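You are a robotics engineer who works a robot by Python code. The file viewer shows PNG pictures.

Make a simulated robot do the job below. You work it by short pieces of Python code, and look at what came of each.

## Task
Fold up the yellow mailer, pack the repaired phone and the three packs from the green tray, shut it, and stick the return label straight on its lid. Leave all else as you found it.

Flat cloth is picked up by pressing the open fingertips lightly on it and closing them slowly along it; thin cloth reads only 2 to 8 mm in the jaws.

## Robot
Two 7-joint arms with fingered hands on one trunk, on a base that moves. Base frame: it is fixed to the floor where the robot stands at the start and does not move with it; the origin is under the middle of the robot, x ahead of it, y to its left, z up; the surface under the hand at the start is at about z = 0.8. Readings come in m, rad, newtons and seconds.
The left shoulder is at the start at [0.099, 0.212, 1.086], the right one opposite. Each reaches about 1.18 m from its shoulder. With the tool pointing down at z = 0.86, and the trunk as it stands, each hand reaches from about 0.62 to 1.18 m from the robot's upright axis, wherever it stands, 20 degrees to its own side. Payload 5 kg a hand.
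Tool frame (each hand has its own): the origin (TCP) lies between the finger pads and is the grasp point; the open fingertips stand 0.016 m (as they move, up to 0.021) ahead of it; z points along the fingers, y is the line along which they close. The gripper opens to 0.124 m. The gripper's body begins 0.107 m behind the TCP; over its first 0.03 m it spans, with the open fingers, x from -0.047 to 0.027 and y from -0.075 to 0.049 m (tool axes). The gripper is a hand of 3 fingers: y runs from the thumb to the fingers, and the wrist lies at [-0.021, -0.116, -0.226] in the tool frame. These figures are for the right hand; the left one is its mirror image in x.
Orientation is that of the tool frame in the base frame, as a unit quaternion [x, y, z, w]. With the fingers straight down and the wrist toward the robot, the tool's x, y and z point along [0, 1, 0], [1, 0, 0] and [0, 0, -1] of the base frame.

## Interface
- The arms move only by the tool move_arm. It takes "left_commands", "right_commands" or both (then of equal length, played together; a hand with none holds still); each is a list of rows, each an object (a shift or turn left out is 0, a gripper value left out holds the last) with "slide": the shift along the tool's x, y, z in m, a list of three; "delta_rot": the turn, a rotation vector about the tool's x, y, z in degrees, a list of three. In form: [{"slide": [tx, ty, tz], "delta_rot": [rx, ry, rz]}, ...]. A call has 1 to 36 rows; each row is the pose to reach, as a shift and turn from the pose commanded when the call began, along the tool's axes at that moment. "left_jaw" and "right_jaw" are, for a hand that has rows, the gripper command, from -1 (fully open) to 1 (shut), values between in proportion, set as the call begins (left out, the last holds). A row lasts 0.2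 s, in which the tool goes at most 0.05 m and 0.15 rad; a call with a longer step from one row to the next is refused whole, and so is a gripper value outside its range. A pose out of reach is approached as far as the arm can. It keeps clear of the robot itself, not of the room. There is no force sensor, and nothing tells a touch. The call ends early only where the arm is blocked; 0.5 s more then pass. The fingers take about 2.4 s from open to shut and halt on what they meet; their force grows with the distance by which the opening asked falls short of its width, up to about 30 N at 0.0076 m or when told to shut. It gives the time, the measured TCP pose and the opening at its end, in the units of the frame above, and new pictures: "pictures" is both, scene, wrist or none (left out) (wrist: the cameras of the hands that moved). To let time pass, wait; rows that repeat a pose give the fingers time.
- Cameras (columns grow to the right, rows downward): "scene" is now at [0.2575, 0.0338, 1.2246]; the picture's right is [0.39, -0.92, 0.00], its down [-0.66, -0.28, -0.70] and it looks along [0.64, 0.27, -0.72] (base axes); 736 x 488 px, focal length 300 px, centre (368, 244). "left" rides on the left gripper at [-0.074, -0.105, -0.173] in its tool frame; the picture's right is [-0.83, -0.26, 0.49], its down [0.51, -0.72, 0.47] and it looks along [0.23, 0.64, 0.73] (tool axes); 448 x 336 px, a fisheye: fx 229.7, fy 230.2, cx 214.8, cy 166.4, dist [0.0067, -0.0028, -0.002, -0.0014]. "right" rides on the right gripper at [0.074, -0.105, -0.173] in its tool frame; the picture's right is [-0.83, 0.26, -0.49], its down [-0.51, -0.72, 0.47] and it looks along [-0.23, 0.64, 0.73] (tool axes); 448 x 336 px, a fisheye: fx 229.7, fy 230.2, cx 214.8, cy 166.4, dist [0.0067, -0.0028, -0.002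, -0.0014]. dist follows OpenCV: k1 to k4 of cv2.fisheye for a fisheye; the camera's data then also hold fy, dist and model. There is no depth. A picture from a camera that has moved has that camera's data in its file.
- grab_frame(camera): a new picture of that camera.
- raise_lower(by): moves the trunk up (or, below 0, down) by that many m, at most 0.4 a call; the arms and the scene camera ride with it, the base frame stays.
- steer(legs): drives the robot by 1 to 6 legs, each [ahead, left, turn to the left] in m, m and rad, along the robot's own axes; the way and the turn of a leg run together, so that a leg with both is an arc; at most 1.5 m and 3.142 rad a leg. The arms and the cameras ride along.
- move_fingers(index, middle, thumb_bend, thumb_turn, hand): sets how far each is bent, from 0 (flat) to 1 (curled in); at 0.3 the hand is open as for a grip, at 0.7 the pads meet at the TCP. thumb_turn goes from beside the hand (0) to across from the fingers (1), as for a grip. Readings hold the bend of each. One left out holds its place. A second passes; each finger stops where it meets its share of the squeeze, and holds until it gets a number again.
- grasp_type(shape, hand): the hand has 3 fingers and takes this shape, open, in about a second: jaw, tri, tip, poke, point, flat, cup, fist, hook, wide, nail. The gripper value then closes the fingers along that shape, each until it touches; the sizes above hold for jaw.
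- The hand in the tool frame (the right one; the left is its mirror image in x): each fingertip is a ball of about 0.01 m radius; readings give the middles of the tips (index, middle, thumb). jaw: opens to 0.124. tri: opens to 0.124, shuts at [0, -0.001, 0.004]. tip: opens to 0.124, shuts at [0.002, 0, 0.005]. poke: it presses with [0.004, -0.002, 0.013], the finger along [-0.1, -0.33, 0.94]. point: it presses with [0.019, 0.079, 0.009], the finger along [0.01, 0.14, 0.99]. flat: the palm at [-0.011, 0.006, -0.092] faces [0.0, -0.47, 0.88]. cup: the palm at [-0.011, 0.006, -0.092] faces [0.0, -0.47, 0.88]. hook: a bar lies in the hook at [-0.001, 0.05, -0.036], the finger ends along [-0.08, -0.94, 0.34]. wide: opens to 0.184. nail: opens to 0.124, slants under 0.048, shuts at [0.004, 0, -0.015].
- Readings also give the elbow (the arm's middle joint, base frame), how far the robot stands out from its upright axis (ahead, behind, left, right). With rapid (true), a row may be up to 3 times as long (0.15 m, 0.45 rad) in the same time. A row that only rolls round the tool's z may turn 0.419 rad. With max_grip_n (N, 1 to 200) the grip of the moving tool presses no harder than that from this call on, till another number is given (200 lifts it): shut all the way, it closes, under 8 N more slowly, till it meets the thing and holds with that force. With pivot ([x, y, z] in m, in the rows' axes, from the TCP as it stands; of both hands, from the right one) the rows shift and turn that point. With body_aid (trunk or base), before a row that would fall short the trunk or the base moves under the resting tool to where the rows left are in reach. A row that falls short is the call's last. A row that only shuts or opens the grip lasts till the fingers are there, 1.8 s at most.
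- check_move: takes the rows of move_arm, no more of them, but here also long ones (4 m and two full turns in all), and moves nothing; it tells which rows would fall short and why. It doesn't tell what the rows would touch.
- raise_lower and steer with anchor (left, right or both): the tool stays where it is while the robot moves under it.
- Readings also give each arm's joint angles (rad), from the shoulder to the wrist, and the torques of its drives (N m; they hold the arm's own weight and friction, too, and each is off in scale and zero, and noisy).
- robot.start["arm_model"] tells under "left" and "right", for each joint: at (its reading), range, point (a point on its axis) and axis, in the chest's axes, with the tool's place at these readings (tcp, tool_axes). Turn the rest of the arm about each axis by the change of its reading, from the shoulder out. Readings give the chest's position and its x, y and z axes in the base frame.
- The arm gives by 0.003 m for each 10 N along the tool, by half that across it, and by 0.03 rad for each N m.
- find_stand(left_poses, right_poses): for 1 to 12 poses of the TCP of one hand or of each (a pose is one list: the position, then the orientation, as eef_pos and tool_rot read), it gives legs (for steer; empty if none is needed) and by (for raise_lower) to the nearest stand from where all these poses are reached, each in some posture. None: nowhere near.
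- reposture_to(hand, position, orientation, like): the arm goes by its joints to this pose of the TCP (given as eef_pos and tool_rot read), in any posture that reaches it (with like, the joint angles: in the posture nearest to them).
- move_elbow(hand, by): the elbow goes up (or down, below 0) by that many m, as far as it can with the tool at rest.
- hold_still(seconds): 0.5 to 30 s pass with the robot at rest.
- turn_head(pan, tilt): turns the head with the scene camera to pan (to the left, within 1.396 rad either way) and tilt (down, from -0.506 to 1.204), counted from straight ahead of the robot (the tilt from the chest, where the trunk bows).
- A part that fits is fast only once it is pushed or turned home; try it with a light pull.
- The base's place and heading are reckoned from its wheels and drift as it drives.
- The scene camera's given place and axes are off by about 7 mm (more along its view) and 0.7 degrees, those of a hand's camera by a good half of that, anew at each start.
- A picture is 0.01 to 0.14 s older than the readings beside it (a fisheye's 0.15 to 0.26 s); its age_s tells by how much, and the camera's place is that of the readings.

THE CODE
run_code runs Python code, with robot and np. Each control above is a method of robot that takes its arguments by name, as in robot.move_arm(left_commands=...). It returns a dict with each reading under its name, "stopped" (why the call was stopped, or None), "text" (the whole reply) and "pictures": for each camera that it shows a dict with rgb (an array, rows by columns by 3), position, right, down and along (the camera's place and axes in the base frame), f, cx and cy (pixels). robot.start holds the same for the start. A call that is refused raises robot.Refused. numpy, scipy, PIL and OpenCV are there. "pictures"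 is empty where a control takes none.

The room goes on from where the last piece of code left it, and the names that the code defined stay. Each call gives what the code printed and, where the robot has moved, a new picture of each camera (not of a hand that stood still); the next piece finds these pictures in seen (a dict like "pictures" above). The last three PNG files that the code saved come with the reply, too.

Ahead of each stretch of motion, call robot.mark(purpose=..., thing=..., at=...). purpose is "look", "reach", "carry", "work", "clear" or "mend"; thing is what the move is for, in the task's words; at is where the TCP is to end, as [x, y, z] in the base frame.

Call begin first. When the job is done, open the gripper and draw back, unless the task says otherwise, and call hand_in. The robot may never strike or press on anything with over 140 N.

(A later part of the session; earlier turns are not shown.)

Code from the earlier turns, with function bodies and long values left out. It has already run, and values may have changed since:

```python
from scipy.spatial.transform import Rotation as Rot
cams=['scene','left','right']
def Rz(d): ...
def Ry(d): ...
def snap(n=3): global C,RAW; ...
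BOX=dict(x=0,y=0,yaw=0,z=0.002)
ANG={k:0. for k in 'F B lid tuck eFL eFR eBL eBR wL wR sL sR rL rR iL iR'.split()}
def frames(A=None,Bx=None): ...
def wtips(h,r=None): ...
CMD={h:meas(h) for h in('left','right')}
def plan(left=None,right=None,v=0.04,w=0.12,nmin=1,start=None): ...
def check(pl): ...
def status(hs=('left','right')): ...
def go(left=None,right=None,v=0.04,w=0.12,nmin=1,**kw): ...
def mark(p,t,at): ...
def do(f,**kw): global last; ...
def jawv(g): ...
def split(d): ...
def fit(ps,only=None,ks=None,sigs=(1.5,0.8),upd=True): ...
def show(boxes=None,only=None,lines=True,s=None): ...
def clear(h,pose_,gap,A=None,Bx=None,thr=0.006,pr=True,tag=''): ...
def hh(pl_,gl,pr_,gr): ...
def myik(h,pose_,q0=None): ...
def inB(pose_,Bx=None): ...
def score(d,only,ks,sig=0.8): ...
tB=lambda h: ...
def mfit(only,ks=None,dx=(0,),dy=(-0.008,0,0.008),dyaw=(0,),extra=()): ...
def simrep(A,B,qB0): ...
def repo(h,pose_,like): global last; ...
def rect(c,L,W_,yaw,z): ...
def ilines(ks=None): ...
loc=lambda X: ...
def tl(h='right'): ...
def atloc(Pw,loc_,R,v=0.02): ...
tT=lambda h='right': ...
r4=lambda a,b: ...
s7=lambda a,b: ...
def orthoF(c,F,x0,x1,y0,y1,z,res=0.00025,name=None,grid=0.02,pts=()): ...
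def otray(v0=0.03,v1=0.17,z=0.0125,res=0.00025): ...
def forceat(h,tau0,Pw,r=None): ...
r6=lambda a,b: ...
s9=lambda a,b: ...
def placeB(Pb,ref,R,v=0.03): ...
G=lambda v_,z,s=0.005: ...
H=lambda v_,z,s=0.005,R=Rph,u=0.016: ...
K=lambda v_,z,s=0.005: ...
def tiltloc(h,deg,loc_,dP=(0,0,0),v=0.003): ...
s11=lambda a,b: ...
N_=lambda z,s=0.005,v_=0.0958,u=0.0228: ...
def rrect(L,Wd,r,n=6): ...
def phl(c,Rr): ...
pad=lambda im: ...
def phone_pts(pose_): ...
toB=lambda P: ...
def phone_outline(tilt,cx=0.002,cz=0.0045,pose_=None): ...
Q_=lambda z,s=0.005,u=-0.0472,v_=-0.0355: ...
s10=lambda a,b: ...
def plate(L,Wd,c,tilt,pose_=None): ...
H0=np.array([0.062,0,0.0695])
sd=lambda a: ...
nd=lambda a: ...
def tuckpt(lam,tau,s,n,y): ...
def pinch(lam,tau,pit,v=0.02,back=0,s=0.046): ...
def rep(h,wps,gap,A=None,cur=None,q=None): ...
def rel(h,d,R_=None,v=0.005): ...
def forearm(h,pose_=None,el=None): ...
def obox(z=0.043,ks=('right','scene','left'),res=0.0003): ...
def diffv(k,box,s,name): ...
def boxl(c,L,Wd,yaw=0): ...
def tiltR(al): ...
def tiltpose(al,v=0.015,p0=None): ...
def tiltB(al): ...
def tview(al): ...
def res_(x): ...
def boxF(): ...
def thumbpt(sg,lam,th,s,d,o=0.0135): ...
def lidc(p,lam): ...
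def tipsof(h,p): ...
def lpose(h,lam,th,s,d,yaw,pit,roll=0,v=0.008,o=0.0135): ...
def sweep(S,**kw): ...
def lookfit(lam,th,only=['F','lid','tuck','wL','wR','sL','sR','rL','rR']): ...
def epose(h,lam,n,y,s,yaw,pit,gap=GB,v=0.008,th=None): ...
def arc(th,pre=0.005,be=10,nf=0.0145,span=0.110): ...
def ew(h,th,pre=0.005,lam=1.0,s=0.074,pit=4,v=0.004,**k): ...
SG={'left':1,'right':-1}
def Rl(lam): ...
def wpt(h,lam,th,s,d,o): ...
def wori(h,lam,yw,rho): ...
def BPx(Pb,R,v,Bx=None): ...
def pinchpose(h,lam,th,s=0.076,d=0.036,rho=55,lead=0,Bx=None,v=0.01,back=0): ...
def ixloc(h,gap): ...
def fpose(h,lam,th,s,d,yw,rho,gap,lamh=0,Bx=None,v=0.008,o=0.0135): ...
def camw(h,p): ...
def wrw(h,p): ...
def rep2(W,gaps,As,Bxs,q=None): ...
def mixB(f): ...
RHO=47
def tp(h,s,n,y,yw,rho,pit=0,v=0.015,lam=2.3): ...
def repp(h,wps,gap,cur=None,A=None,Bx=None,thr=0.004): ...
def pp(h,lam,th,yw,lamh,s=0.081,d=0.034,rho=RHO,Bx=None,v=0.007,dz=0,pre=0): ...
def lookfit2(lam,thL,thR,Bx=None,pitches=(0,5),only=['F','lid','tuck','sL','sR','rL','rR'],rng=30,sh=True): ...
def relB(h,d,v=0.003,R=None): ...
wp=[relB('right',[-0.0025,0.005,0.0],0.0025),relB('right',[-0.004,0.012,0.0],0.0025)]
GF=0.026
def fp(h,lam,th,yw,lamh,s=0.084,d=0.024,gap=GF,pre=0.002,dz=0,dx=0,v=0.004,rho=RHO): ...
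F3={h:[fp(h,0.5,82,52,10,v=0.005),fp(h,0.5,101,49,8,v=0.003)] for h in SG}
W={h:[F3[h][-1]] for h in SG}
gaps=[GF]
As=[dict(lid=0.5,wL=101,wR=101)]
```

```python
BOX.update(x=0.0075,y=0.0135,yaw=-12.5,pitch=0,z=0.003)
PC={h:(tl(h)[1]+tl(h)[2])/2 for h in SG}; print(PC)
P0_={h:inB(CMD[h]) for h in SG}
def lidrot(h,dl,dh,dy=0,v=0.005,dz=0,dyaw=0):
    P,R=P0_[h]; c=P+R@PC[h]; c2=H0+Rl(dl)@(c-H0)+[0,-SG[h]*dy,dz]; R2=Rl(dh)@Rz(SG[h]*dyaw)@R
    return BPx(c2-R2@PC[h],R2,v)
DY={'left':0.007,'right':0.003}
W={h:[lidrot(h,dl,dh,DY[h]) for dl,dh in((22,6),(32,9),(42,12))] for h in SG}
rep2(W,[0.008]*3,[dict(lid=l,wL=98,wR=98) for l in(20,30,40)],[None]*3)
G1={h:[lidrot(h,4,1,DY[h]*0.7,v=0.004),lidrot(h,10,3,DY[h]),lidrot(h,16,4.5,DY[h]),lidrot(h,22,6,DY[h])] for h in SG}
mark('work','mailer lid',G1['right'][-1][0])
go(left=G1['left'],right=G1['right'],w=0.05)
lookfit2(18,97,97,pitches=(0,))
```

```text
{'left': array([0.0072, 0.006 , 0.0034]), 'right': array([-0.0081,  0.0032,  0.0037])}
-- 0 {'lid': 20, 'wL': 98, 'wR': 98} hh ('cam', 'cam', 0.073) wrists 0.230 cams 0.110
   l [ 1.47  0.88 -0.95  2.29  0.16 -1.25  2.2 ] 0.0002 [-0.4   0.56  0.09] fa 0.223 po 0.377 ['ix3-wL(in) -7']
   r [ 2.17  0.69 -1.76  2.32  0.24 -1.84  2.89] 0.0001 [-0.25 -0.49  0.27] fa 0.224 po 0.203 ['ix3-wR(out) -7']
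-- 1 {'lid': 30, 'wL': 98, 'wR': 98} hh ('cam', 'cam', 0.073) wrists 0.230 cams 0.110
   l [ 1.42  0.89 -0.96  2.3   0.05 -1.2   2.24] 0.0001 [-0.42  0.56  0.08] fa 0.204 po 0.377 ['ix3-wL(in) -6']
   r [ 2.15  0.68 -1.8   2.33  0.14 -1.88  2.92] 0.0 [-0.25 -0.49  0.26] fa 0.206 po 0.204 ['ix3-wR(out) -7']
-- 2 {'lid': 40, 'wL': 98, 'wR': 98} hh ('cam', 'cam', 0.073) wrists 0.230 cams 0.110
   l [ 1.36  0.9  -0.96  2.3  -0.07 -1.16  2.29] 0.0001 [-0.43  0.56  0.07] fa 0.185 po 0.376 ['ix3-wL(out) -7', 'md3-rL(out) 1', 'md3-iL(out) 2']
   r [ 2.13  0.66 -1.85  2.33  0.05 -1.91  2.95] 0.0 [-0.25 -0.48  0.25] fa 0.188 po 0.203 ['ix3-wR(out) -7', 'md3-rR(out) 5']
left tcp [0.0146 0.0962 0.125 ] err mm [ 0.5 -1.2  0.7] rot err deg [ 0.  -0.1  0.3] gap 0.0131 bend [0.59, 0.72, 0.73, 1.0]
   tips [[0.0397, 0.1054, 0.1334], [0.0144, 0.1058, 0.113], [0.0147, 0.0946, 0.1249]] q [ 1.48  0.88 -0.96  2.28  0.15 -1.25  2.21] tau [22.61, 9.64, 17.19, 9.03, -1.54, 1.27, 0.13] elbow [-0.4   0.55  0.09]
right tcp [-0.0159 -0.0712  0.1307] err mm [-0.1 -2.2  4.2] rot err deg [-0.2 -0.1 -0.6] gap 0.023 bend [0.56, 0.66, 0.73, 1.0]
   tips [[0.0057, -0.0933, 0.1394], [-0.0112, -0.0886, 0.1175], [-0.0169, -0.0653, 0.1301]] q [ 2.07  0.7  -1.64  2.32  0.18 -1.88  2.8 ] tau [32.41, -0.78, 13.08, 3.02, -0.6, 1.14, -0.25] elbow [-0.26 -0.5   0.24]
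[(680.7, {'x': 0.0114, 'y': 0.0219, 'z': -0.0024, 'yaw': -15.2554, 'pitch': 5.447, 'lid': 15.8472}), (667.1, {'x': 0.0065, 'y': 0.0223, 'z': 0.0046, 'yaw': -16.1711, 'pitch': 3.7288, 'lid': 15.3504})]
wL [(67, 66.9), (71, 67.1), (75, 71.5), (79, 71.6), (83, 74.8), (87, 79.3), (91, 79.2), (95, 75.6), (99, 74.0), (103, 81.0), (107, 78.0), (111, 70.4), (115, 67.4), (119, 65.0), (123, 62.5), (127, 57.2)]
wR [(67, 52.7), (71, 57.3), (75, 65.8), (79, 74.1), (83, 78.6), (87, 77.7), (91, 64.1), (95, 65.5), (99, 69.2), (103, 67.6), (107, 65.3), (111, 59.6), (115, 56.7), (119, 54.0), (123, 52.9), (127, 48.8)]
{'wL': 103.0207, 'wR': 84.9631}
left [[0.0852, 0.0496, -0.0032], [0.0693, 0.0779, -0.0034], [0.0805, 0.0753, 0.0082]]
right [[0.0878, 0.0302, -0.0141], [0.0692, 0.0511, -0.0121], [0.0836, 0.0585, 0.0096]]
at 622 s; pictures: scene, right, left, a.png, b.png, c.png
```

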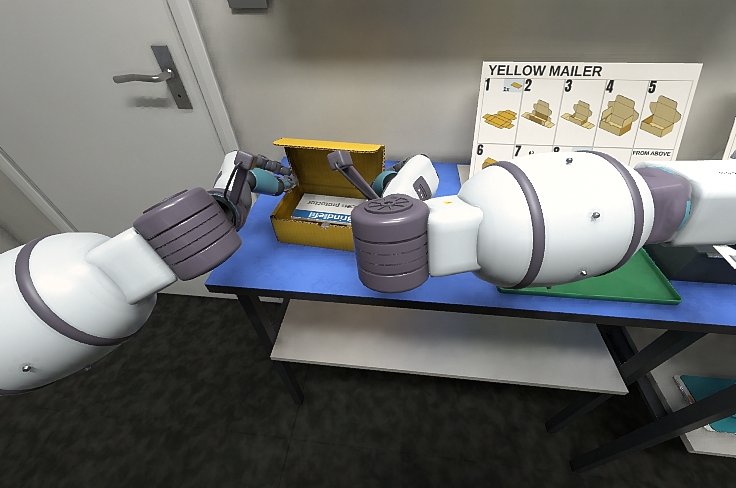

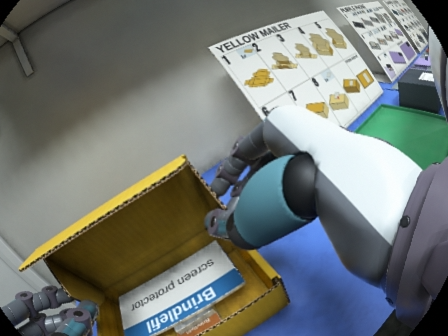

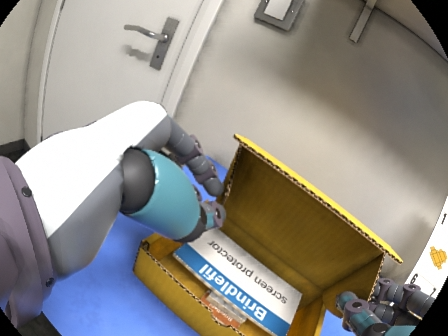

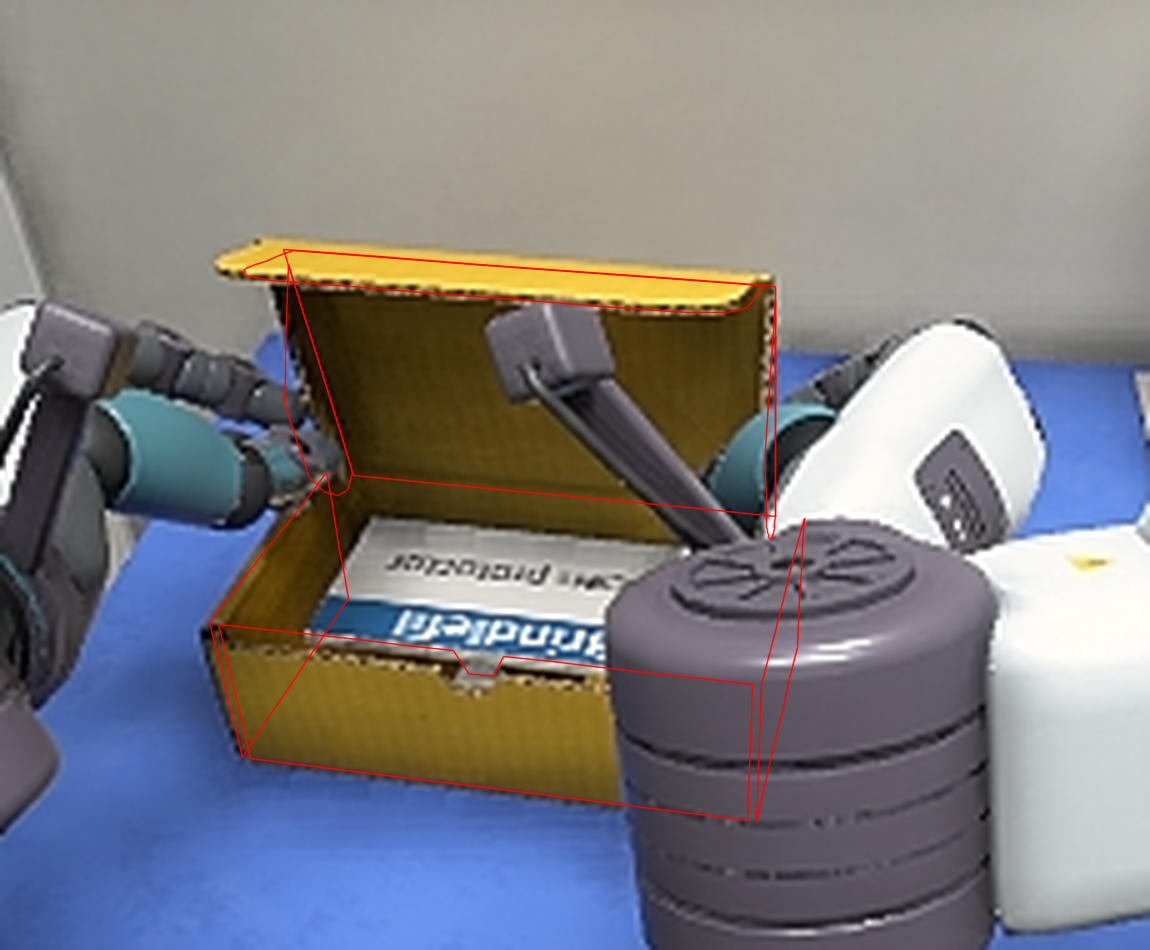

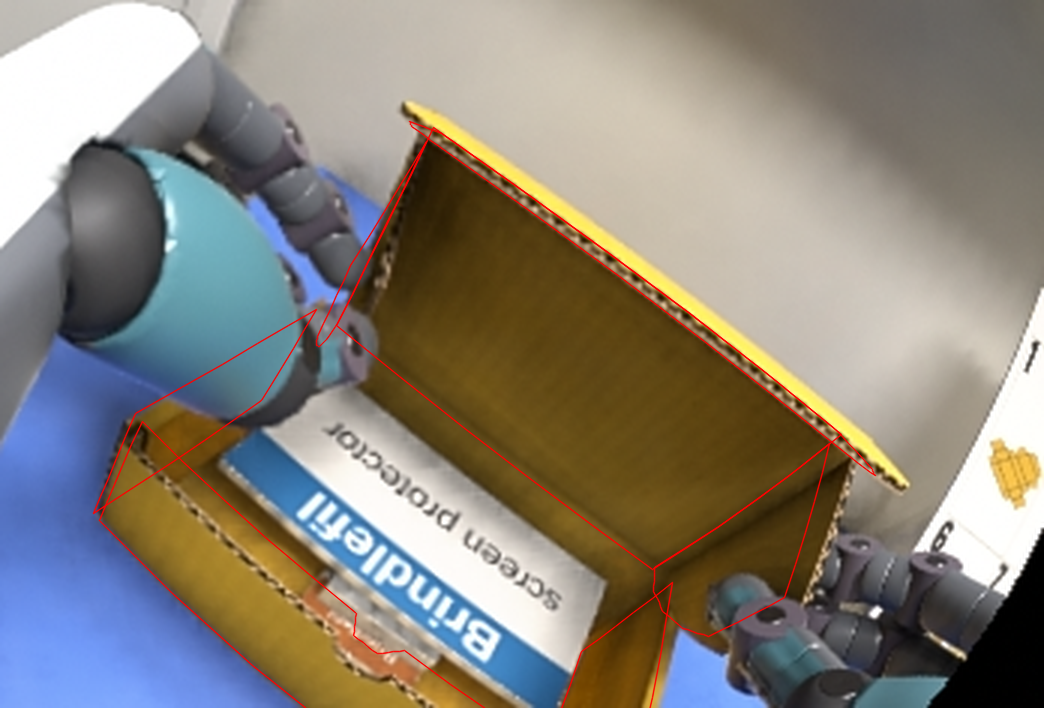

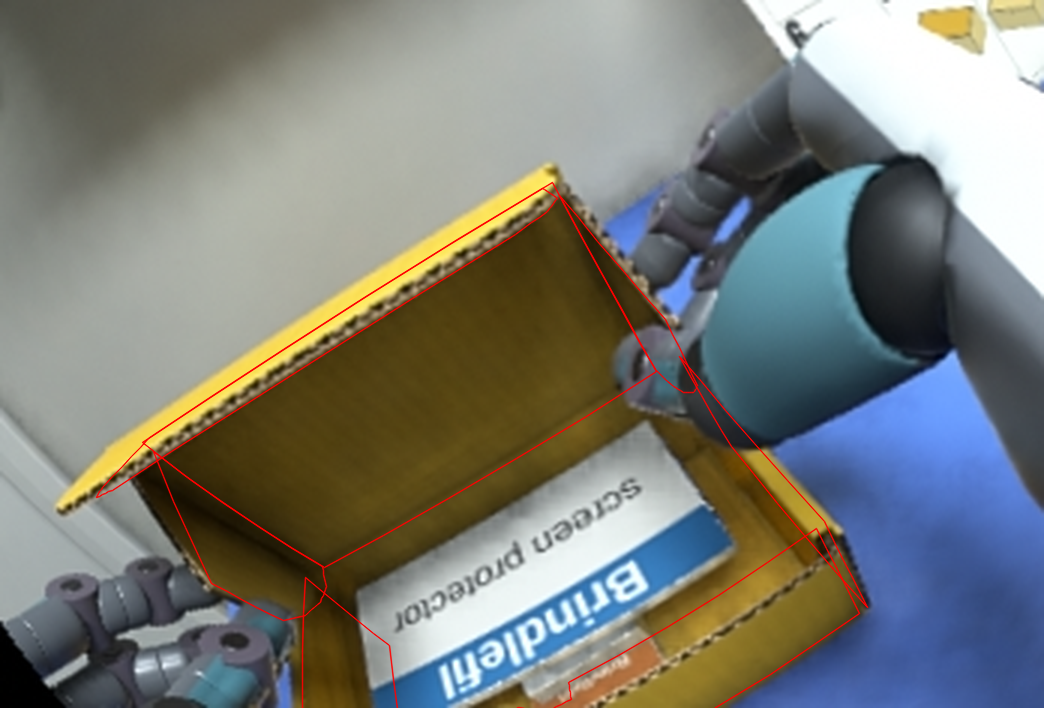

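```python
ON=['F','lid','tuck','sL','sR','rL','rR']
res=[]
for x0,y0,yw,l0 in((0.003,0.024,-14,14),(0.003,0.024,-17,14),(-0.003,0.024,-15,10),(0.008,0.026,-15,17)):
    BOX.update(x=x0,y=y0,yaw=yw,pitch=0,z=0.003,roll=0); ANG.update(lid=l0,tuck=63)
    d=fit(['x','y','yaw','lid','tuck'],ON,None,sigs=(4,2,1)); res.append((round(float(score({},ON,cams,0.8)),1),d))
res.sort(key=lambda r:-r[0]); print(res); A_,B_=split(res[0][1]); ANG.update(A_); BOX.update(B_)
print(fit(['x','y','z','roll','pitch','yaw','lid','tuck'],ON,None,sigs=(2,1),upd=False))
for w,t0 in(('wL',105),('wR',90)):
    r=[(t,round(float(score({w:t},[w],cams,1.0)),1)) for t in range(t0-24,t0+25,4)]; print(w,r); ANG[w]=max(r,key=lambda x:x[1])[0]
def wingtips():
    T=frames()
    for h,w in(('left','wL'),('right','wR')):
        q=(wtips(h)-T[w][:3,3])@T[w][:3,:3]; print(h,np.c_[q[:,0]-0.128,abs(q[:,1])-0.096,q[:,2]].round(4).tolist(),tB(h).tolist())
wingtips()
show(boxes={'scene':(230,100,460,280),'left':(100,100,448,336),'right':(0,100,348,336)},only=['lid','tuck','F','wL','wR','sL','sR'])
```

```text
[(767.3, {'x': 0.0122, 'y': 0.0215, 'yaw': -14.7626, 'lid': 21.853, 'tuck': 44.1542}), (749.0, {'x': 0.0128, 'y': 0.0221, 'yaw': -14.3877, 'lid': 22.4002, 'tuck': 42.9648}), (708.7, {'x': 0.0137, 'y': 0.0216, 'yaw': -13.9071, 'lid': 20.5504, 'tuck': 46.9414}), (703.6, {'x': 0.0143, 'y': 0.0219, 'yaw': -13.004, 'lid': 20.9011, 'tuck': 46.6354})]
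{'x': 0.0118, 'y': 0.0215, 'z': 0.0026, 'roll': 0.2157, 'pitch': 0.5701, 'yaw': -15.1652, 'lid': 21.7345, 'tuck': 44.7996}
wL [(81, 64.8), (85, 68.9), (89, 71.6), (93, 71.9), (97, 78.5), (101, 74.8), (105, 75.5), (109, 69.7), (113, 75.7), (117, 77.1), (121, 86.5), (125, 86.9), (129, 79.3)]
wR [(66, 64.2), (70, 65.7), (74, 70.8), (78, 78.2), (82, 85.1), (86, 84.8), (90, 79.2), (94, 80.0), (98, 74.5), (102, 73.1), (106, 70.5), (110, 63.0), (114, 57.1)]
left [[0.0803, 0.029, -0.0107], [0.0703, 0.0573, -0.0231], [0.0802, 0.0575, -0.0102]] [[0.0052, 0.0881, 0.1334], [-0.0194, 0.0821, 0.113], [-0.0163, 0.0714, 0.1249]]
right [[0.0794, 0.0134, -0.015], [0.0654, 0.0375, -0.0114], [0.0813, 0.0405, 0.0104]] [[0.0229, -0.1127, 0.1394], [0.0054, -0.1125, 0.1175], [-0.006, -0.0914, 0.1301]]
at 622 s; pictures: a.png, b.png, c.png
```

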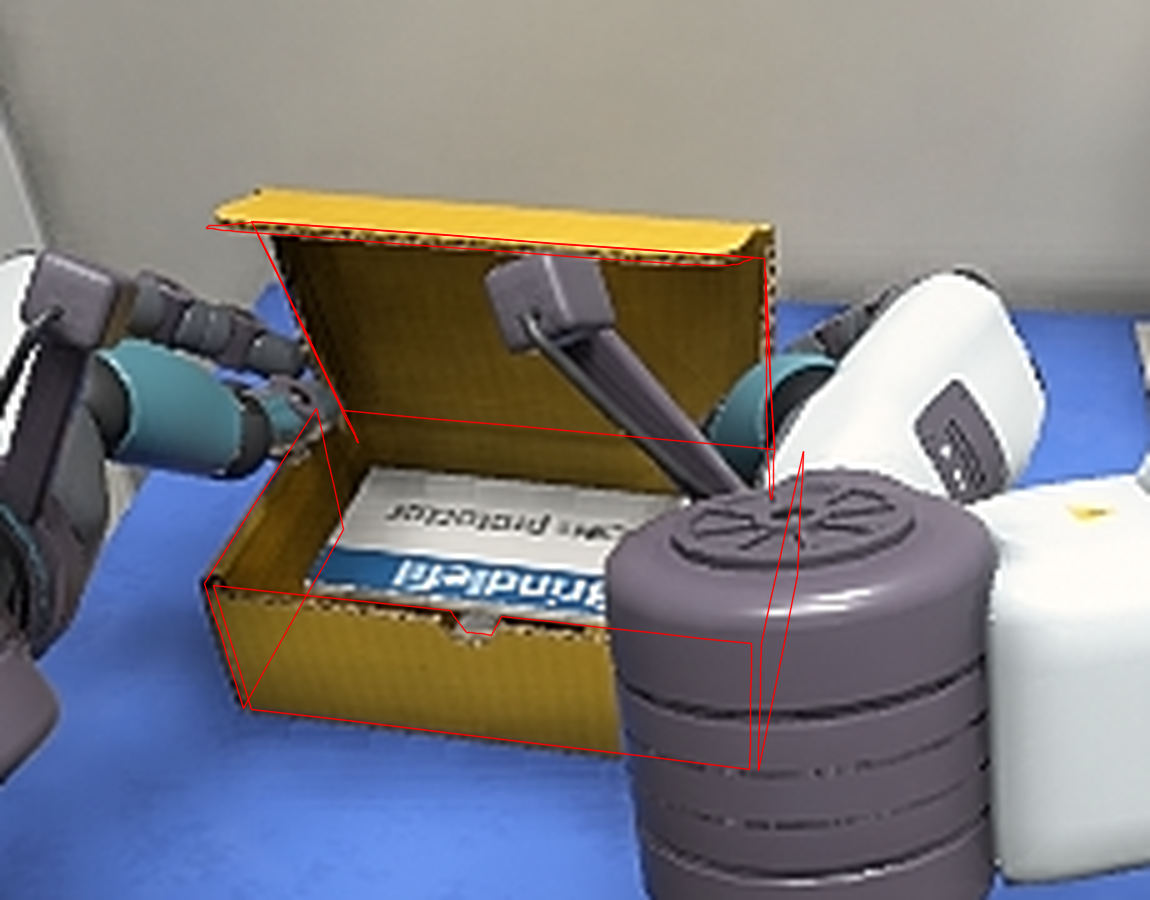

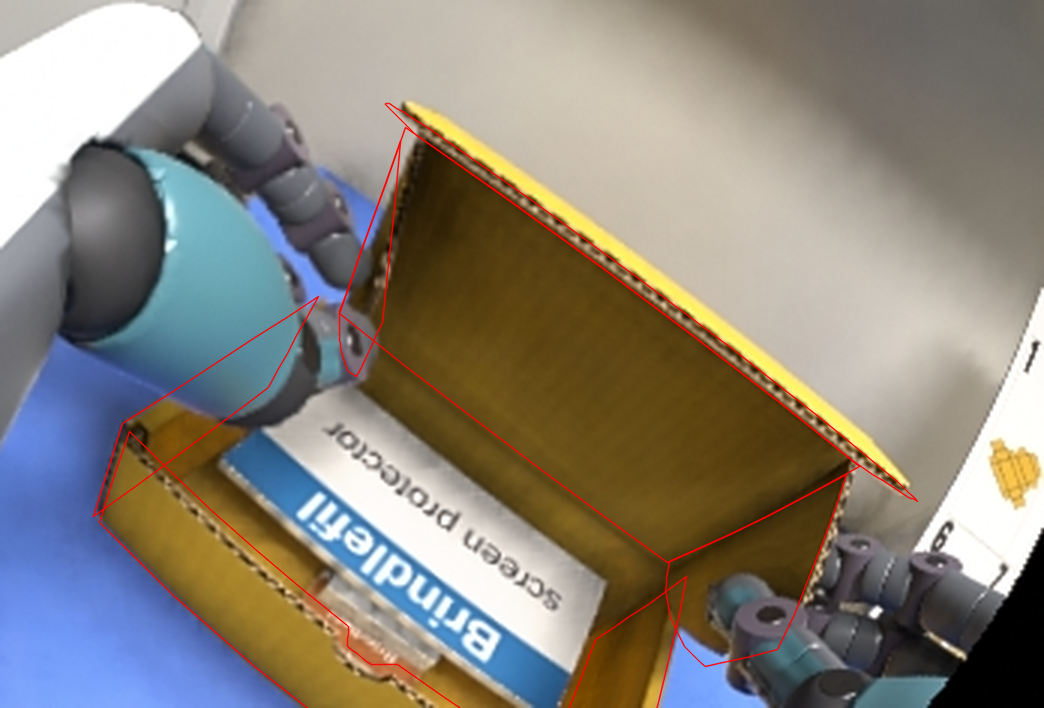

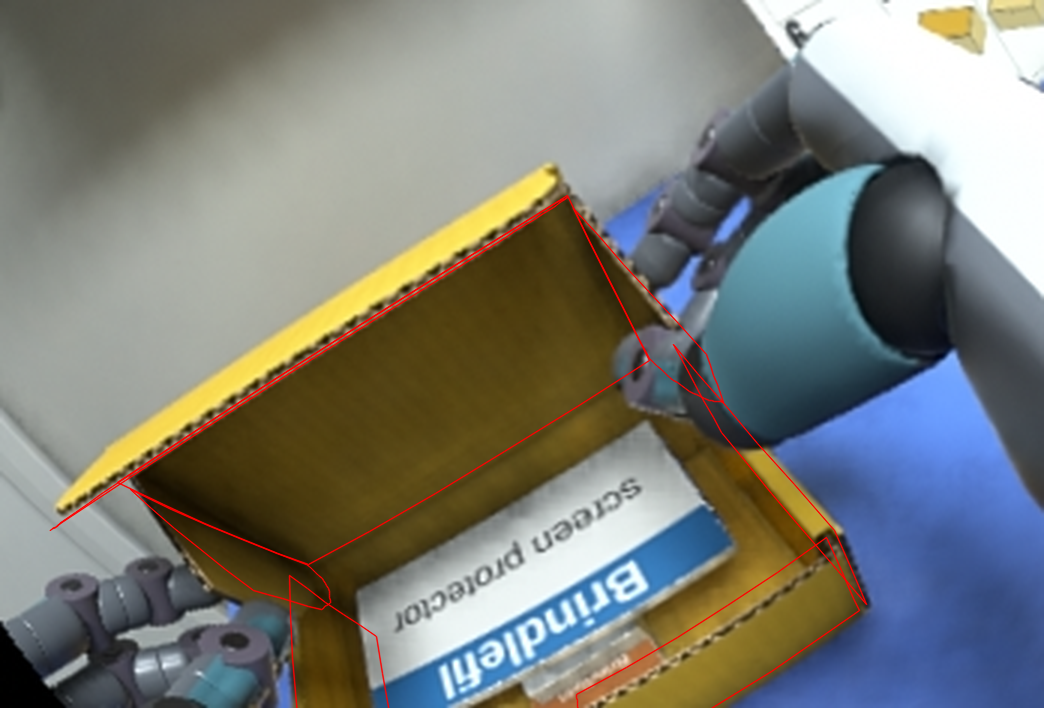

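```python
ANG.update(tuck=63)
print([(l,round(float(score({'lid':l},['lid','tuck'],cams,0.8)),1)) for l in range(6,22)])
ANG['lid']=13
print(fit(['lid'],['lid','tuck'],None,sigs=(1,0.8)))
print(fit(['x','y','yaw','lid'],ON,None,sigs=(1,0.8)))
for w,t0 in(('wL',105),('wR',90)):
    r=[(t,round(float(score({w:t},[w],cams,1.0)),1)) for t in range(t0-24,t0+25,3)]; print(w,r); ANG[w]=max(r,key=lambda x:x[1])[0]
wingtips()
show(boxes={'scene':(230,100,460,280),'left':(100,100,448,336),'right':(0,100,348,336)},only=['lid','tuck','F','wL','wR','sL','sR'])
```

```text
[(6, 82.9), (7, 93.6), (8, 104.1), (9, 116.9), (10, 119.1), (11, 149.1), (12, 207.0), (13, 307.5), (14, 323.4), (15, 255.8), (16, 183.8), (17, 179.6), (18, 220.8), (19, 233.8), (20, 260.1), (21, 260.1)]
{'lid': 14.3062}
{'x': 0.0122, 'y': 0.0215, 'yaw': -14.7065, 'lid': 14.2778}
wL [(81, 75.6), (84, 75.1), (87, 75.0), (90, 76.4), (93, 82.2), (96, 86.9), (99, 87.8), (102, 88.3), (105, 96.2), (108, 99.6), (111, 98.9), (114, 95.0), (117, 93.5), (120, 91.3), (123, 79.9), (126, 74.4), (129, 73.8)]
wR [(66, 64.4), (69, 65.3), (72, 64.6), (75, 68.5), (78, 73.1), (81, 80.5), (84, 95.3), (87, 91.2), (90, 78.9), (93, 68.1), (96, 65.1), (99, 67.2), (102, 64.8), (105, 63.8), (108, 66.4), (111, 56.9), (114, 56.8)]
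left [[0.0756, 0.0405, -0.0049], [0.0617, 0.0697, -0.008], [0.0725, 0.0675, 0.004]] [[0.0053, 0.0881, 0.1334], [-0.0193, 0.0821, 0.113], [-0.0162, 0.0714, 0.1249]]
right [[0.0773, 0.0232, -0.0144], [0.0602, 0.0453, -0.0118], [0.0752, 0.0512, 0.01]] [[0.0228, -0.1127, 0.1394], [0.0053, -0.1125, 0.1175], [-0.0061, -0.0914, 0.1301]]
at 622 s; pictures: a.png, b.png, c.png
```

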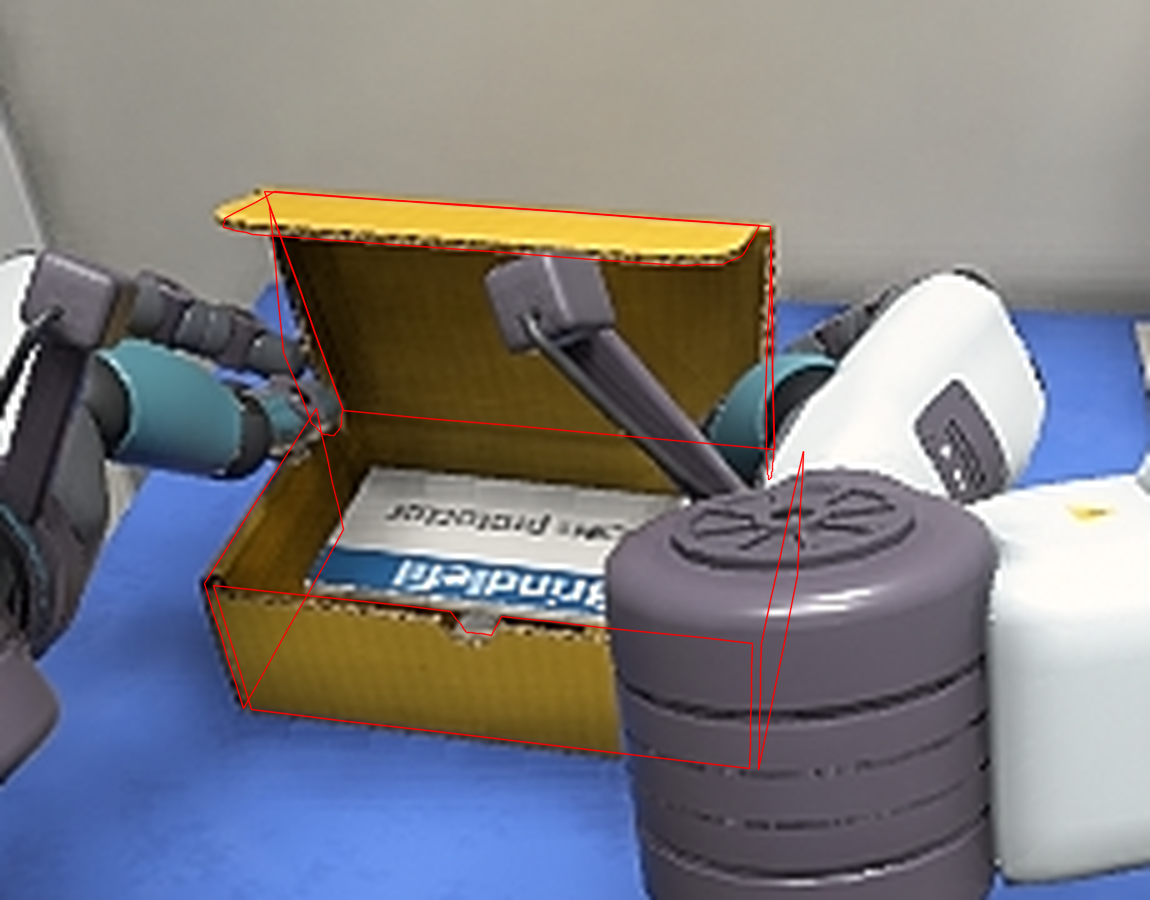

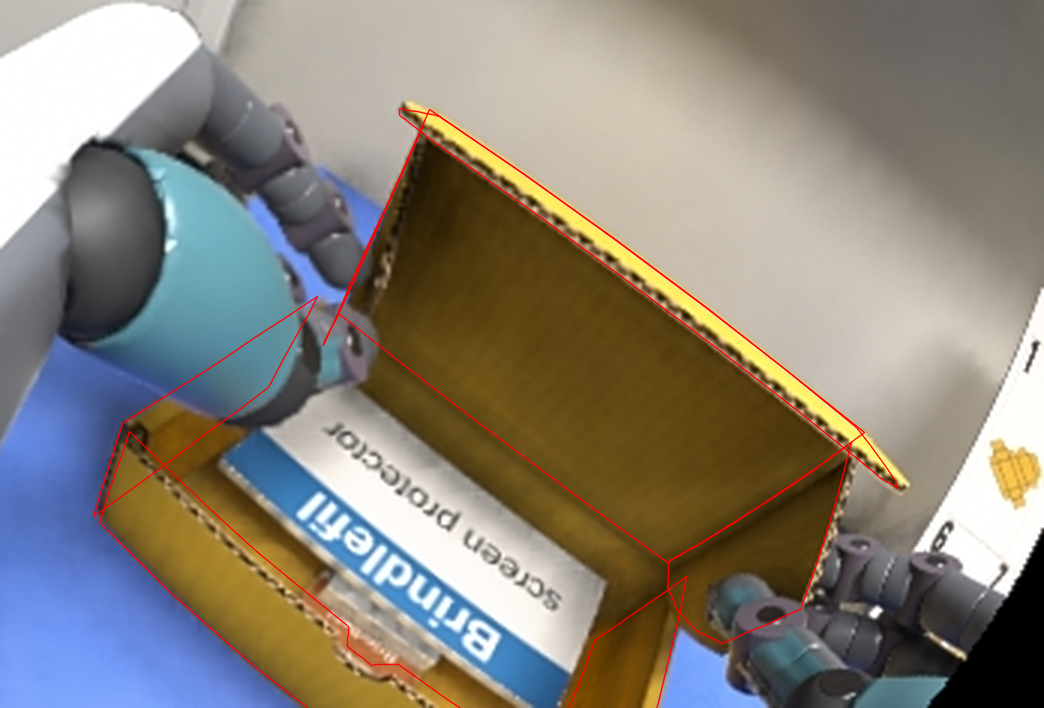

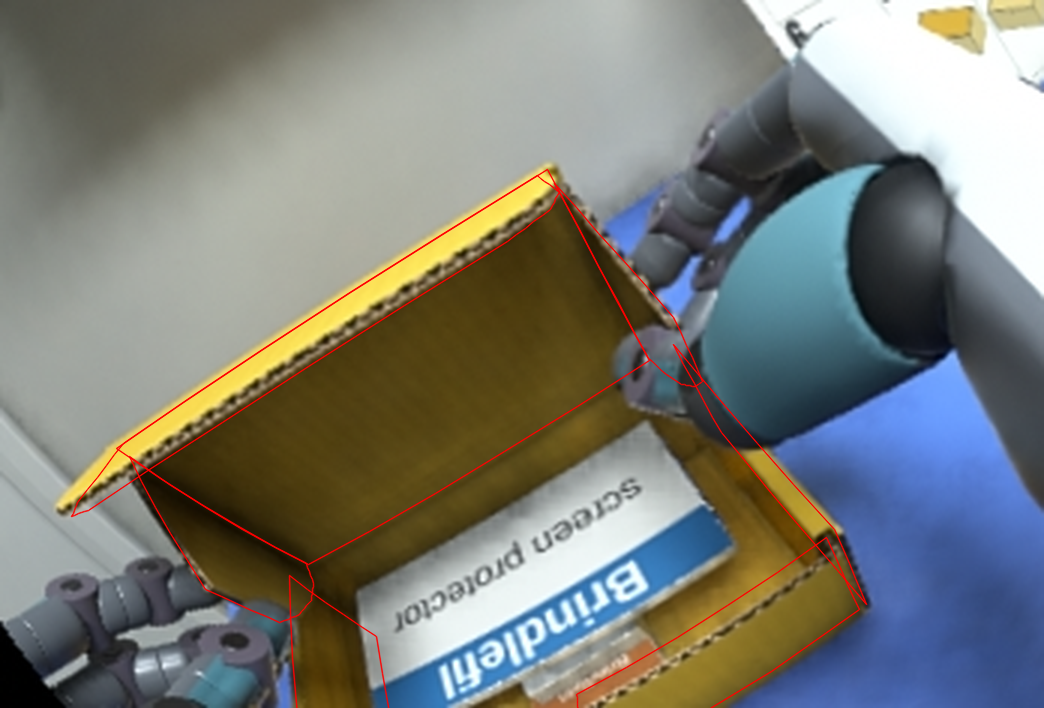

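```python
ANG.update(wL=116,wR=85)
GL=0.061
def tipsloc(h,gap):
    s=-SG[h]; return np.array([[0.0085*s,0.010+gap/2,0.005],[-0.016*s,0.010+gap/2,0.005],[0,-0.011-gap/2,0.0035]])
def two(h,Tp,Ip,Rn,gap):
    L=tipsloc(h,gap); a=L[0]-L[2]; b=Ip-Tp
    u=Rn@a/np.linalg.norm(a); w=b/np.linalg.norm(b); ax=np.cross(u,w); an=np.arctan2(np.linalg.norm(ax),u@w)
    R=Rot.from_rotvec(ax/max(np.linalg.norm(ax),1e-9)*an).as_matrix()@Rn
    return Tp-R@L[2],R
def cpose(lam,th,s,d,Is,In,Rn,gap=GL,v=0.006,Bx=None,h='left'):
    Tp=wpt(h,lam,th,s,d,0.0125); L=tipsloc(h,gap); D=np.linalg.norm(L[0]-L[2])
    Ip=H0+Is*sd(lam)+In*nd(lam); r2=D*D-((Ip-Tp)[[0,2]]**2).sum(); Ip[1]=Tp[1]-SG[h]*np.sqrt(max(r2,0))
    P,R=two(h,Tp,Ip,Rn,gap); return BPx(P,R,v,Bx),R,Ip
Pn,Rn0=inB(CMD['left']); print(Pn,Rn0.T)
Rn=Rn0@Rz(95); print(Rn.T)
seq=[(14.3,99,0.08,0.042,0.1255,0.0116),(24,99,0.081,0.042,0.1245,0.0122),(34,99,0.084,0.041,0.121,0.0135),(44,99,0.087,0.04,0.116,0.0135),(52,97,0.089,0.038,0.114,0.0135)]
q=None
for sq in seq:
    p,R,Ip=cpose(*sq,Rn); q,e,el=myik('left',p[:2],q)
    print(sq,'Iy %.3f'%Ip[1],'z',R[:,2].round(2),'y',R[:,1].round(2),'rel',np.degrees(Rot.from_matrix(Rn0.T@R).as_rotvec()).round(0),q.round(2),e,el,'fa',min(x[2] for x in forearm('left',p[:2],el)),clear('left',p[:2],GL,dict(lid=sq[0],wL=sq[1]),pr=False),hh(p[:2],GL,CMD['right'],0.01))
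```

```text
[-0.0174  0.0739  0.1243] [[-0.3556  0.4181 -0.8359]
 [ 0.5768  0.8019  0.1556]
 [ 0.7354 -0.4268 -0.5263]]
[[ 0.6056  0.7624  0.2279]
 [ 0.304  -0.4864  0.8192]
 [ 0.7354 -0.4268 -0.5263]]
(14.3, 99, 0.08, 0.042, 0.1255, 0.0116) Iy 0.061 z [ 0.66 -0.31 -0.68] y [ 0.55 -0.41  0.73] rel [ 8. 10. 84.] [ 2.12  1.08 -1.58  2.01  0.28 -0.14  1.14] 0.0001 [-0.4   0.61  0.27] fa 0.241 ['ix3-lid(out) 1', 'ix3-tuck(out) 1', 'th3-wL(out) -2'] ('ix3', 'th3', 0.148)
(24, 99, 0.081, 0.042, 0.1245, 0.0122) Iy 0.059 z [ 0.71 -0.37 -0.6 ] y [ 0.45 -0.43  0.79] rel [ 4.  5. 88.] [ 1.85  1.1  -1.33  2.01  0.13 -0.04  1.13] 0.0 [-0.42  0.62  0.21] fa 0.209 ['ix3-lid(out) 1', 'ix3-tuck(out) 1', 'th3-wL(out) -2'] ('ix3', 'th3', 0.139)
(34, 99, 0.084, 0.041, 0.121, 0.0135) Iy 0.054 z [ 0.72 -0.39 -0.58] y [ 0.36 -0.5   0.79] rel [ 2.  3. 94.] [ 1.78  1.11 -1.28  2.01  0.07  0.06  1.08] 0.0 [-0.43  0.62  0.2 ] fa 0.194 ['ix3-lid(out) 1', 'ix3-tuck(out) 1', 'th3-wL(out) -2'] ('ix3', 'th3', 0.127)
(44, 99, 0.087, 0.04, 0.116, 0.0135) Iy 0.048 z [ 0.72 -0.39 -0.57] y [ 0.29 -0.58  0.76] rel [  2.   3. 100.] [ 1.79  1.12 -1.31  2.    0.02  0.14  1.03] 0.0001 [-0.44  0.62  0.2 ] fa 0.185 ['ix3-lid(out) 0', 'ix3-tuck(out) 2', 'th3-wL(out) -2'] ('ix3', 'th3', 0.115)
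(52, 97, 0.089, 0.038, 0.114, 0.0135) Iy 0.046 z [ 0.73 -0.41 -0.55] y [ 0.21 -0.63  0.74] rel [  2.   2. 106.] [ 1.76  1.12 -1.3   1.98 -0.02  0.22  0.98] 0.0001 [-0.44  0.62  0.2 ] fa 0.173 ['ix3-lid(out) 0', 'ix3-tuck(out) 3', 'th3-wL(out) -2'] ('ix3', 'th3', 0.109)
at 622 s; pictures: none, as the robot has not moved
```

```python
seq=[(14.3,99,0.085,0.042,0.1255,0.0116),(24,99,0.086,0.041,0.1245,0.0122),(34,99,0.088,0.04,0.121,0.0135),(44,99,0.089,0.039,0.116,0.0135),(52,97,0.090,0.037,0.114,0.0135)]
for ry in(-15,15,25):
    Rn=Rn0@Rz(95)@Ry(ry); q=None; print('ry',ry)
    for sq in seq:
        p,R,Ip=cpose(*sq,Rn); q,e,el=myik('left',p[:2],q)
        print(sq[0],'Iy %.3f'%Ip[1],'z',R[:,2].round(2),'y',R[:,1].round(2),q.round(2),e,el,'fa',min(x[2] for x in forearm('left',p[:2],el)),clear('left',p[:2],GL,dict(lid=sq[0],wL=sq[1]),pr=False),hh(p[:2],GL,CMD['right'],0.01),'wr %.3f'%np.linalg.norm(wrw('left',p)-wrw('right',CMD['right'])))
```

```text
ry -15
14.3 Iy 0.056 z [ 0.46 -0.47 -0.76] y [ 0.59 -0.48  0.65] [ 2.59  0.97 -2.14  1.85  0.48  0.22  1.24] 0.0001 [-0.38  0.58  0.38] fa 0.265 ['ix3-lid(out) 1', 'ix3-tuck(out) 1', 'th3-wL(out) -2'] ('ix3', 'th3', 0.144) wr 0.419
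24 Iy 0.054 z [ 0.5  -0.51 -0.7 ] y [ 0.48 -0.51  0.71] [ 2.46  1.03 -2.02  1.86  0.46  0.29  1.12] 0.0001 [-0.39  0.6   0.35] fa 0.239 ['ix3-lid(out) 1', 'ix3-tuck(out) 1', 'th3-wL(out) -2'] ('ix3', 'th3', 0.134) wr 0.425
34 Iy 0.050 z [ 0.51 -0.52 -0.68] y [ 0.4  -0.56  0.73] [ 2.41  1.05 -1.99  1.87  0.43  0.36  1.04] 0.0 [-0.39  0.6   0.33] fa 0.223 ['ix3-lid(out) 1', 'ix3-tuck(out) 1', 'th3-wL(out) -2'] ('ix3', 'th3', 0.124) wr 0.429
44 Iy 0.046 z [ 0.52 -0.52 -0.67] y [ 0.32 -0.61  0.72] [ 2.39  1.05 -1.99  1.86  0.38  0.42  0.98] 0.0 [-0.4   0.6   0.33] fa 0.21 ['ix3-lid(out) 0', 'ix3-tuck(out) 2', 'th3-wL(out) -2'] ('ix3', 'th3', 0.113) wr 0.432
52 Iy 0.044 z [ 0.53 -0.53 -0.66] y [ 0.23 -0.66  0.71] [ 2.37  1.05 -1.99  1.85  0.34  0.49  0.93] 0.0 [-0.39  0.6   0.32] fa 0.199 ['ix3-lid(out) 0', 'ix3-tuck(out) 3', 'th3-wL(out) -2'] ('ix3', 'th3', 0.108) wr 0.438
ry 15
14.3 Iy 0.056 z [ 0.76 -0.06 -0.65] y [ 0.55 -0.47  0.69] [ 1.99  1.05 -1.43  2.13  0.16 -0.47  0.99] 0.0001 [-0.4   0.6   0.24] fa 0.246 ['ix3-lid(out) 1', 'ix3-tuck(out) 1', 'th3-wL(out) -2'] ('cam', 'cam', 0.137) wr 0.315
24 Iy 0.054 z [ 0.82 -0.12 -0.57] y [ 0.44 -0.5   0.75] [ 1.81  1.09 -1.29  2.14 -0.08 -0.34  1.09] 0.0001 [-0.42  0.61  0.2 ] fa 0.216 ['ix3-lid(out) 1', 'ix3-tuck(out) 1', 'th3-wL(out) -2'] ('ix3', 'th3', 0.134) wr 0.329
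34 Iy 0.050 z [ 0.84 -0.16 -0.51] y [ 0.36 -0.54  0.76] [ 1.66  1.1  -1.17  2.14 -0.24 -0.24  1.14] 0.0001 [-0.44  0.62  0.18] fa 0.195 ['ix3-lid(out) 1', 'ix3-tuck(out) 1', 'th3-wL(out) -2'] ('ix3', 'th3', 0.124) wr 0.341
44 Iy 0.046 z [ 0.86 -0.2  -0.47] y [ 0.27 -0.6   0.75] [ 1.52  1.09 -1.05  2.12 -0.37 -0.12  1.15] 0.0002 [-0.46  0.62  0.15] fa 0.176 ['ix3-lid(out) 0', 'ix3-tuck(out) 2', 'th3-wL(out) -2'] ('ix3', 'th3', 0.113) wr 0.354
52 Iy 0.044 z [ 0.87 -0.24 -0.43] y [ 0.19 -0.65  0.74] [ 1.37  1.07 -0.9   2.1  -0.46  0.01  1.12] 0.0001 [-0.47  0.61  0.12] fa 0.158 ['ix3-lid(out) 0', 'ix3-tuck(out) 2', 'th3-wL(out) -2'] ('ix3', 'th2', 0.106) wr 0.370
ry 25
14.3 Iy 0.056 z [ 0.82  0.09 -0.57] y [ 0.54 -0.47  0.7 ] [ 1.91  1.02 -1.39  2.18 -0.05 -0.66  1.02] 0.0 [-0.39  0.59  0.22] fa 0.233 ['ix3-lid(out) 1', 'ix3-tuck(out) 1', 'th3-wL(out) -2'] ('cam', 'cam', 0.127) wr 0.280
24 Iy 0.054 z [ 0.88  0.02 -0.48] y [ 0.43 -0.5   0.75] [ 1.76  1.06 -1.29  2.19 -0.31 -0.54  1.16] 0.0001 [-0.42  0.61  0.19] fa 0.203 ['ix3-lid(out) 1', 'ix3-tuck(out) 1', 'th3-wL(out) -2'] ('palm', 'th1', 0.131) wr 0.297
34 Iy 0.050 z [ 0.91 -0.03 -0.42] y [ 0.34 -0.54  0.77] [ 1.64  1.08 -1.21  2.19 -0.51 -0.43  1.25] 0.0001 [-0.44  0.61  0.17] fa 0.183 ['ix3-lid(out) 1', 'ix3-tuck(out) 1', 'th3-wL(out) -2'] ('ix1', 'th1', 0.122) wr 0.313
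44 Iy 0.046 z [ 0.92 -0.07 -0.37] y [ 0.26 -0.6   0.76] [ 1.5   1.08 -1.1   2.17 -0.74 -0.32  1.36] 0.0001 [-0.46  0.61  0.14] fa 0.163 ['ix3-lid(out) 0', 'ix3-tuck(out) 2', 'th3-wL(out) -2'] ('ix2', 'th1', 0.109) wr 0.330
52 Iy 0.044 z [ 0.94 -0.12 -0.32] y [ 0.17 -0.65  0.74] [ 1.29  1.04 -0.88  2.14 -1.01 -0.16  1.5 ] 0.0002 [-0.48  0.6   0.1 ] fa 0.144 ['ix3-lid(out) 0', 'ix3-tuck(out) 2', 'th3-wL(out) -2'] ('ix2', 'th1', 0.102) wr 0.349
at 622 s; pictures: none, as the robot has not moved
```

```python
RnL=Rn0@Rz(95)@Ry(15)
ixl=tl('left')[0]
RA=Rn0@Rz(28)@Ry(3); RB=Rn0@Rz(65)@Ry(9)
wA=BPx(np.array([0.012,0.128,0.140])-RA@ixl,RA,0.012)
wB=BPx([0.010,0.150,0.152],RB,0.012)
wC=cpose(14.3,58,0.085,0.045,0.130,0.021,RnL,v=0.012)[0]; wC=(wC[0]+Rz(BOX['yaw'])@[0,0.006,0],wC[1],0.012)
wD=cpose(14.3,80,0.085,0.044,0.128,0.016,RnL,v=0.007)[0]
wE=cpose(14.3,100,0.085,0.042,0.1255,0.0116,RnL,v=0.005)[0]
TL=tl('left')
for nm,p in zip('ABCDE',(wA,wB,wC,wD,wE)):
    P,R=inB(p[:2]); L=TL if nm in 'AB' else tipsloc('left',GL); print(nm,P.round(3),[lidc(P+R@t,14.3).tolist() for t in L])
print('AB'); c=repp('left',[wA,wB],0.008,A=dict(wL=62),thr=0.003)
print('C'); c=repp('left',[wC],GL,c,A=dict(wL=62))
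print('DE'); c=repp('left',[wD,wE],GL,c,A=dict(wL=110))
check(plan([wA,wB,wC,wD,wE],w=0.2))
```

```text
A [-0.01   0.123  0.124] [[0.0807, -0.031, 0.128], [0.0627, -0.0567, 0.1365], [0.0697, -0.0566, 0.1218]]
B [0.01  0.15  0.152] [[0.1077, -0.0089, 0.1393], [0.0924, -0.0236, 0.1639], [0.0915, -0.0303, 0.1491]]
C [0.029 0.118 0.177] [[0.13, 0.021, 0.0916], [0.1353, 0.0311, 0.1133], [0.085, -0.0315, 0.1364]]
D [0.022 0.099 0.174] [[0.128, 0.016, 0.0749], [0.1325, 0.025, 0.0973], [0.085, -0.0412, 0.116]]
E [0.019 0.082 0.172] [[0.1255, 0.0116, 0.055], [0.1311, 0.0217, 0.0766], [0.085, -0.0435, 0.101]]
AB
    [ 0.0578 -0.0757  0.0838] 0.0 ['md2-wL(in) -8']
    [ 0.0576 -0.0743  0.0937] 0.0 ['ix2-wL(out) -11']
    [ 0.0574 -0.0729  0.1035] 0.0 ['ix3-wL(out) -8']
    [ 0.0573 -0.0714  0.1134] 0.0 ['ix3-wL(out) -9']
    [ 0.0571 -0.07    0.1232] 0.0 ['ix3-wL(out) -8']
left [ 1.49  1.06 -1.02  2.21 -0.02 -0.8   1.97] [-0.45  0.61  0.13] fa 0.19 po 0.421
    [ 0.061  -0.0669  0.127 ] 0.0 ['ix3-wL(out) -4']
    [ 0.0649 -0.0639  0.1309] 0.0 ['th3-wL(in) -5']
    [ 0.0688 -0.0608  0.1347] 0.0 ['th3-wL(out) -7']
    [ 0.0728 -0.0578  0.1385] 0.0 ['th3-wL(out) -4']
    [ 0.0767 -0.0547  0.1423] 0.0 ['th3-wL(out) 2']
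left [ 1.57  1.12 -1.07  2.07 -0.28 -0.35  1.69] [-0.46  0.62  0.17] fa 0.184 po 0.442
C
    [ 0.1084 -0.029   0.118 ] 0.0 ['th3-wL(out) 3']
left [ 2.01  1.1  -1.47  2.06 -0.04 -0.34  1.2 ] [-0.41  0.61  0.25] fa 0.235 po 0.394
DE
left [ 1.96  1.07 -1.4   2.11  0.1  -0.47  1.09] [-0.41  0.61  0.24] fa 0.242 po 0.38
    [ 0.105  -0.0374  0.0906] 0.0 ['ix3-lid(out) 4', 'ix3-tuck(out) 3']
    [ 0.1046 -0.0381  0.0862] 0.0 ['ix3-lid(out) 2', 'ix3-tuck(out) 2']
    [ 0.1042 -0.0388  0.0818] 0.0 ['ix3-lid(out) 1', 'ix3-tuck(out) 1']
left [ 2.01  1.05 -1.46  2.13  0.14 -0.47  1.02] [-0.4   0.6   0.24] fa 0.247 po 0.363
every row is in reach
left fingertips at the last pose, as now bent (base frame): [[0.675, 0.623, 0.984], [0.663, 0.651, 0.979], [0.657, 0.639, 0.969]]
at 622 s; pictures: scene
```

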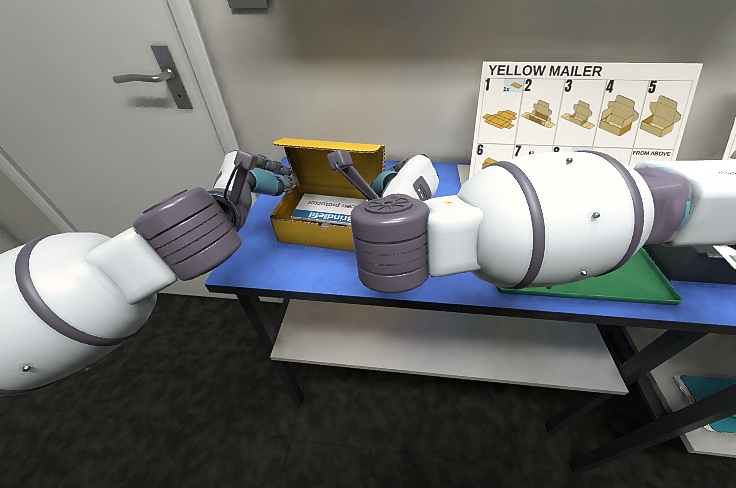

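```python
RA=Rn0@Rz(35)@Ry(4)
wA=BPx(np.array([0.001,0.148,0.139])-RA@ixl,RA,0.014)
wB=BPx([0.008,0.155,0.152],RB,0.014)
mark('mend','mailer lid',wE[0])
ok=go(left=[wA,wB],w=0.14,quiet=True)
if ok: go(left=[wC],w=0.12,lj=jawv(GL),nmin=6)
def lookfit3(lam,thL,thR,rng=24,sh=True,dl=8,only=ON,boxes=None,tuck=False):
    snap(3); BOX.update(pitch=0,z=0.003,roll=0); ANG.update(lid=lam,wL=thL,wR=thR)
    print(mfit(['F','sL','sR','rL','rR'],None,dx=(0,-0.008,0.008),dy=(0,))[0])
    r=[(l,round(float(score({'lid':l},['lid','tuck'],cams,0.8)),1)) for l in np.arange(lam-dl,lam+dl+.1,1.)]; ANG['lid']=float(max(r,key=lambda x:x[1])[0])
    print(fit(['x','y','yaw','lid']+(['tuck'] if tuck else []),only,None,sigs=(1.2,0.8)))
    for w,t0 in(('wL',thL),('wR',thR)):
        r=[(t,round(float(score({w:t},[w],cams,1.0)))) for t in range(int(t0)-rng,int(t0)+rng+1,3)]; ANG[w]=max(r,key=lambda x:x[1])[0]; print(w,ANG[w],r)
    wingtips()
    for h in SG: print(h,'lidc',[lidc(t,ANG['lid']).tolist() for t in tB(h)])
    if sh: show(boxes=boxes or {'scene':(230,100,460,280),'left':(60,60,448,336),'right':(0,100,348,336)},only=['lid','tuck','F','wL','wR','sL','sR'])
status(['right']); lookfit3(14,66,80)
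```

```text
left tcp [0.0716 0.1308 0.1798] err mm [1.7 2.4 3.2] rot err deg [-0.9 -0.1  0.2] gap 0.0624 bend [0.5, 0.5, 0.5, 1.0]
   tips [[0.0859, 0.0997, 0.205], [0.0982, 0.1183, 0.2104], [0.058, 0.1525, 0.1479]] q [ 2.02  1.1  -1.47  2.06 -0.05 -0.34  1.23] tau [20.41, -0.82, 17.56, 8.58, -0.34, 1.81, 0.37] elbow [-0.42  0.61  0.25]
right tcp [-0.018  -0.0698  0.1269] err mm [-2.2 -0.9  0.4] rot err deg [-0.3  0.2 -0.5] gap 0.0255 bend [0.56, 0.71, 0.71, 1.0]
   tips [[0.0037, -0.0919, 0.1355], [-0.0198, -0.0817, 0.1136], [-0.0185, -0.0601, 0.1245]] q [ 2.07  0.7  -1.64  2.33  0.19 -1.88  2.8 ] tau [35.0, -0.42, 14.94, 2.55, -1.44, 0.76, -0.13] elbow [-0.26 -0.5   0.23]
(321.7, {'x': 0.023, 'y': 0.0313, 'yaw': -26.5268})
{'x': 0.0238, 'y': 0.0327, 'yaw': -26.7335, 'lid': 0.6382}
wL 42 [(42, 40), (45, 40), (48, 39), (51, 37), (54, 35), (57, 34), (60, 30), (63, 29), (66, 30), (69, 31), (72, 31), (75, 30), (78, 29), (81, 26), (84, 26), (87, 26), (90, 27)]
wR 71 [(56, 73), (59, 78), (62, 86), (65, 91), (68, 89), (71, 92), (74, 84), (77, 69), (80, 61), (83, 58), (86, 58), (89, 59), (92, 58), (95, 58), (98, 54), (101, 56), (104, 56)]
left [[0.1356, 0.0183, 0.0326], [0.1409, 0.0329, 0.0158], [0.0786, 0.0767, 0.0457]] [[0.0253, 0.0877, 0.205], [0.028, 0.1099, 0.2104], [-0.0234, 0.1224, 0.1479]]
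right [[0.0661, 0.0304, -0.0153], [0.0442, 0.0552, -0.0083], [0.0552, 0.0567, 0.0133]] [[0.0381, -0.1203, 0.1355], [0.0125, -0.1218, 0.1136], [0.004, -0.1019, 0.1245]]
left lidc [[0.1359, -0.0352, 0.0877], [0.1413, -0.0324, 0.1099], [0.0793, -0.0845, 0.1224]]
right lidc [[0.0663, -0.0232, -0.1203], [0.0446, -0.049, -0.1218], [0.0556, -0.0574, -0.1019]]
at 626 s; pictures: scene, left, a.png, b.png, c.png
```

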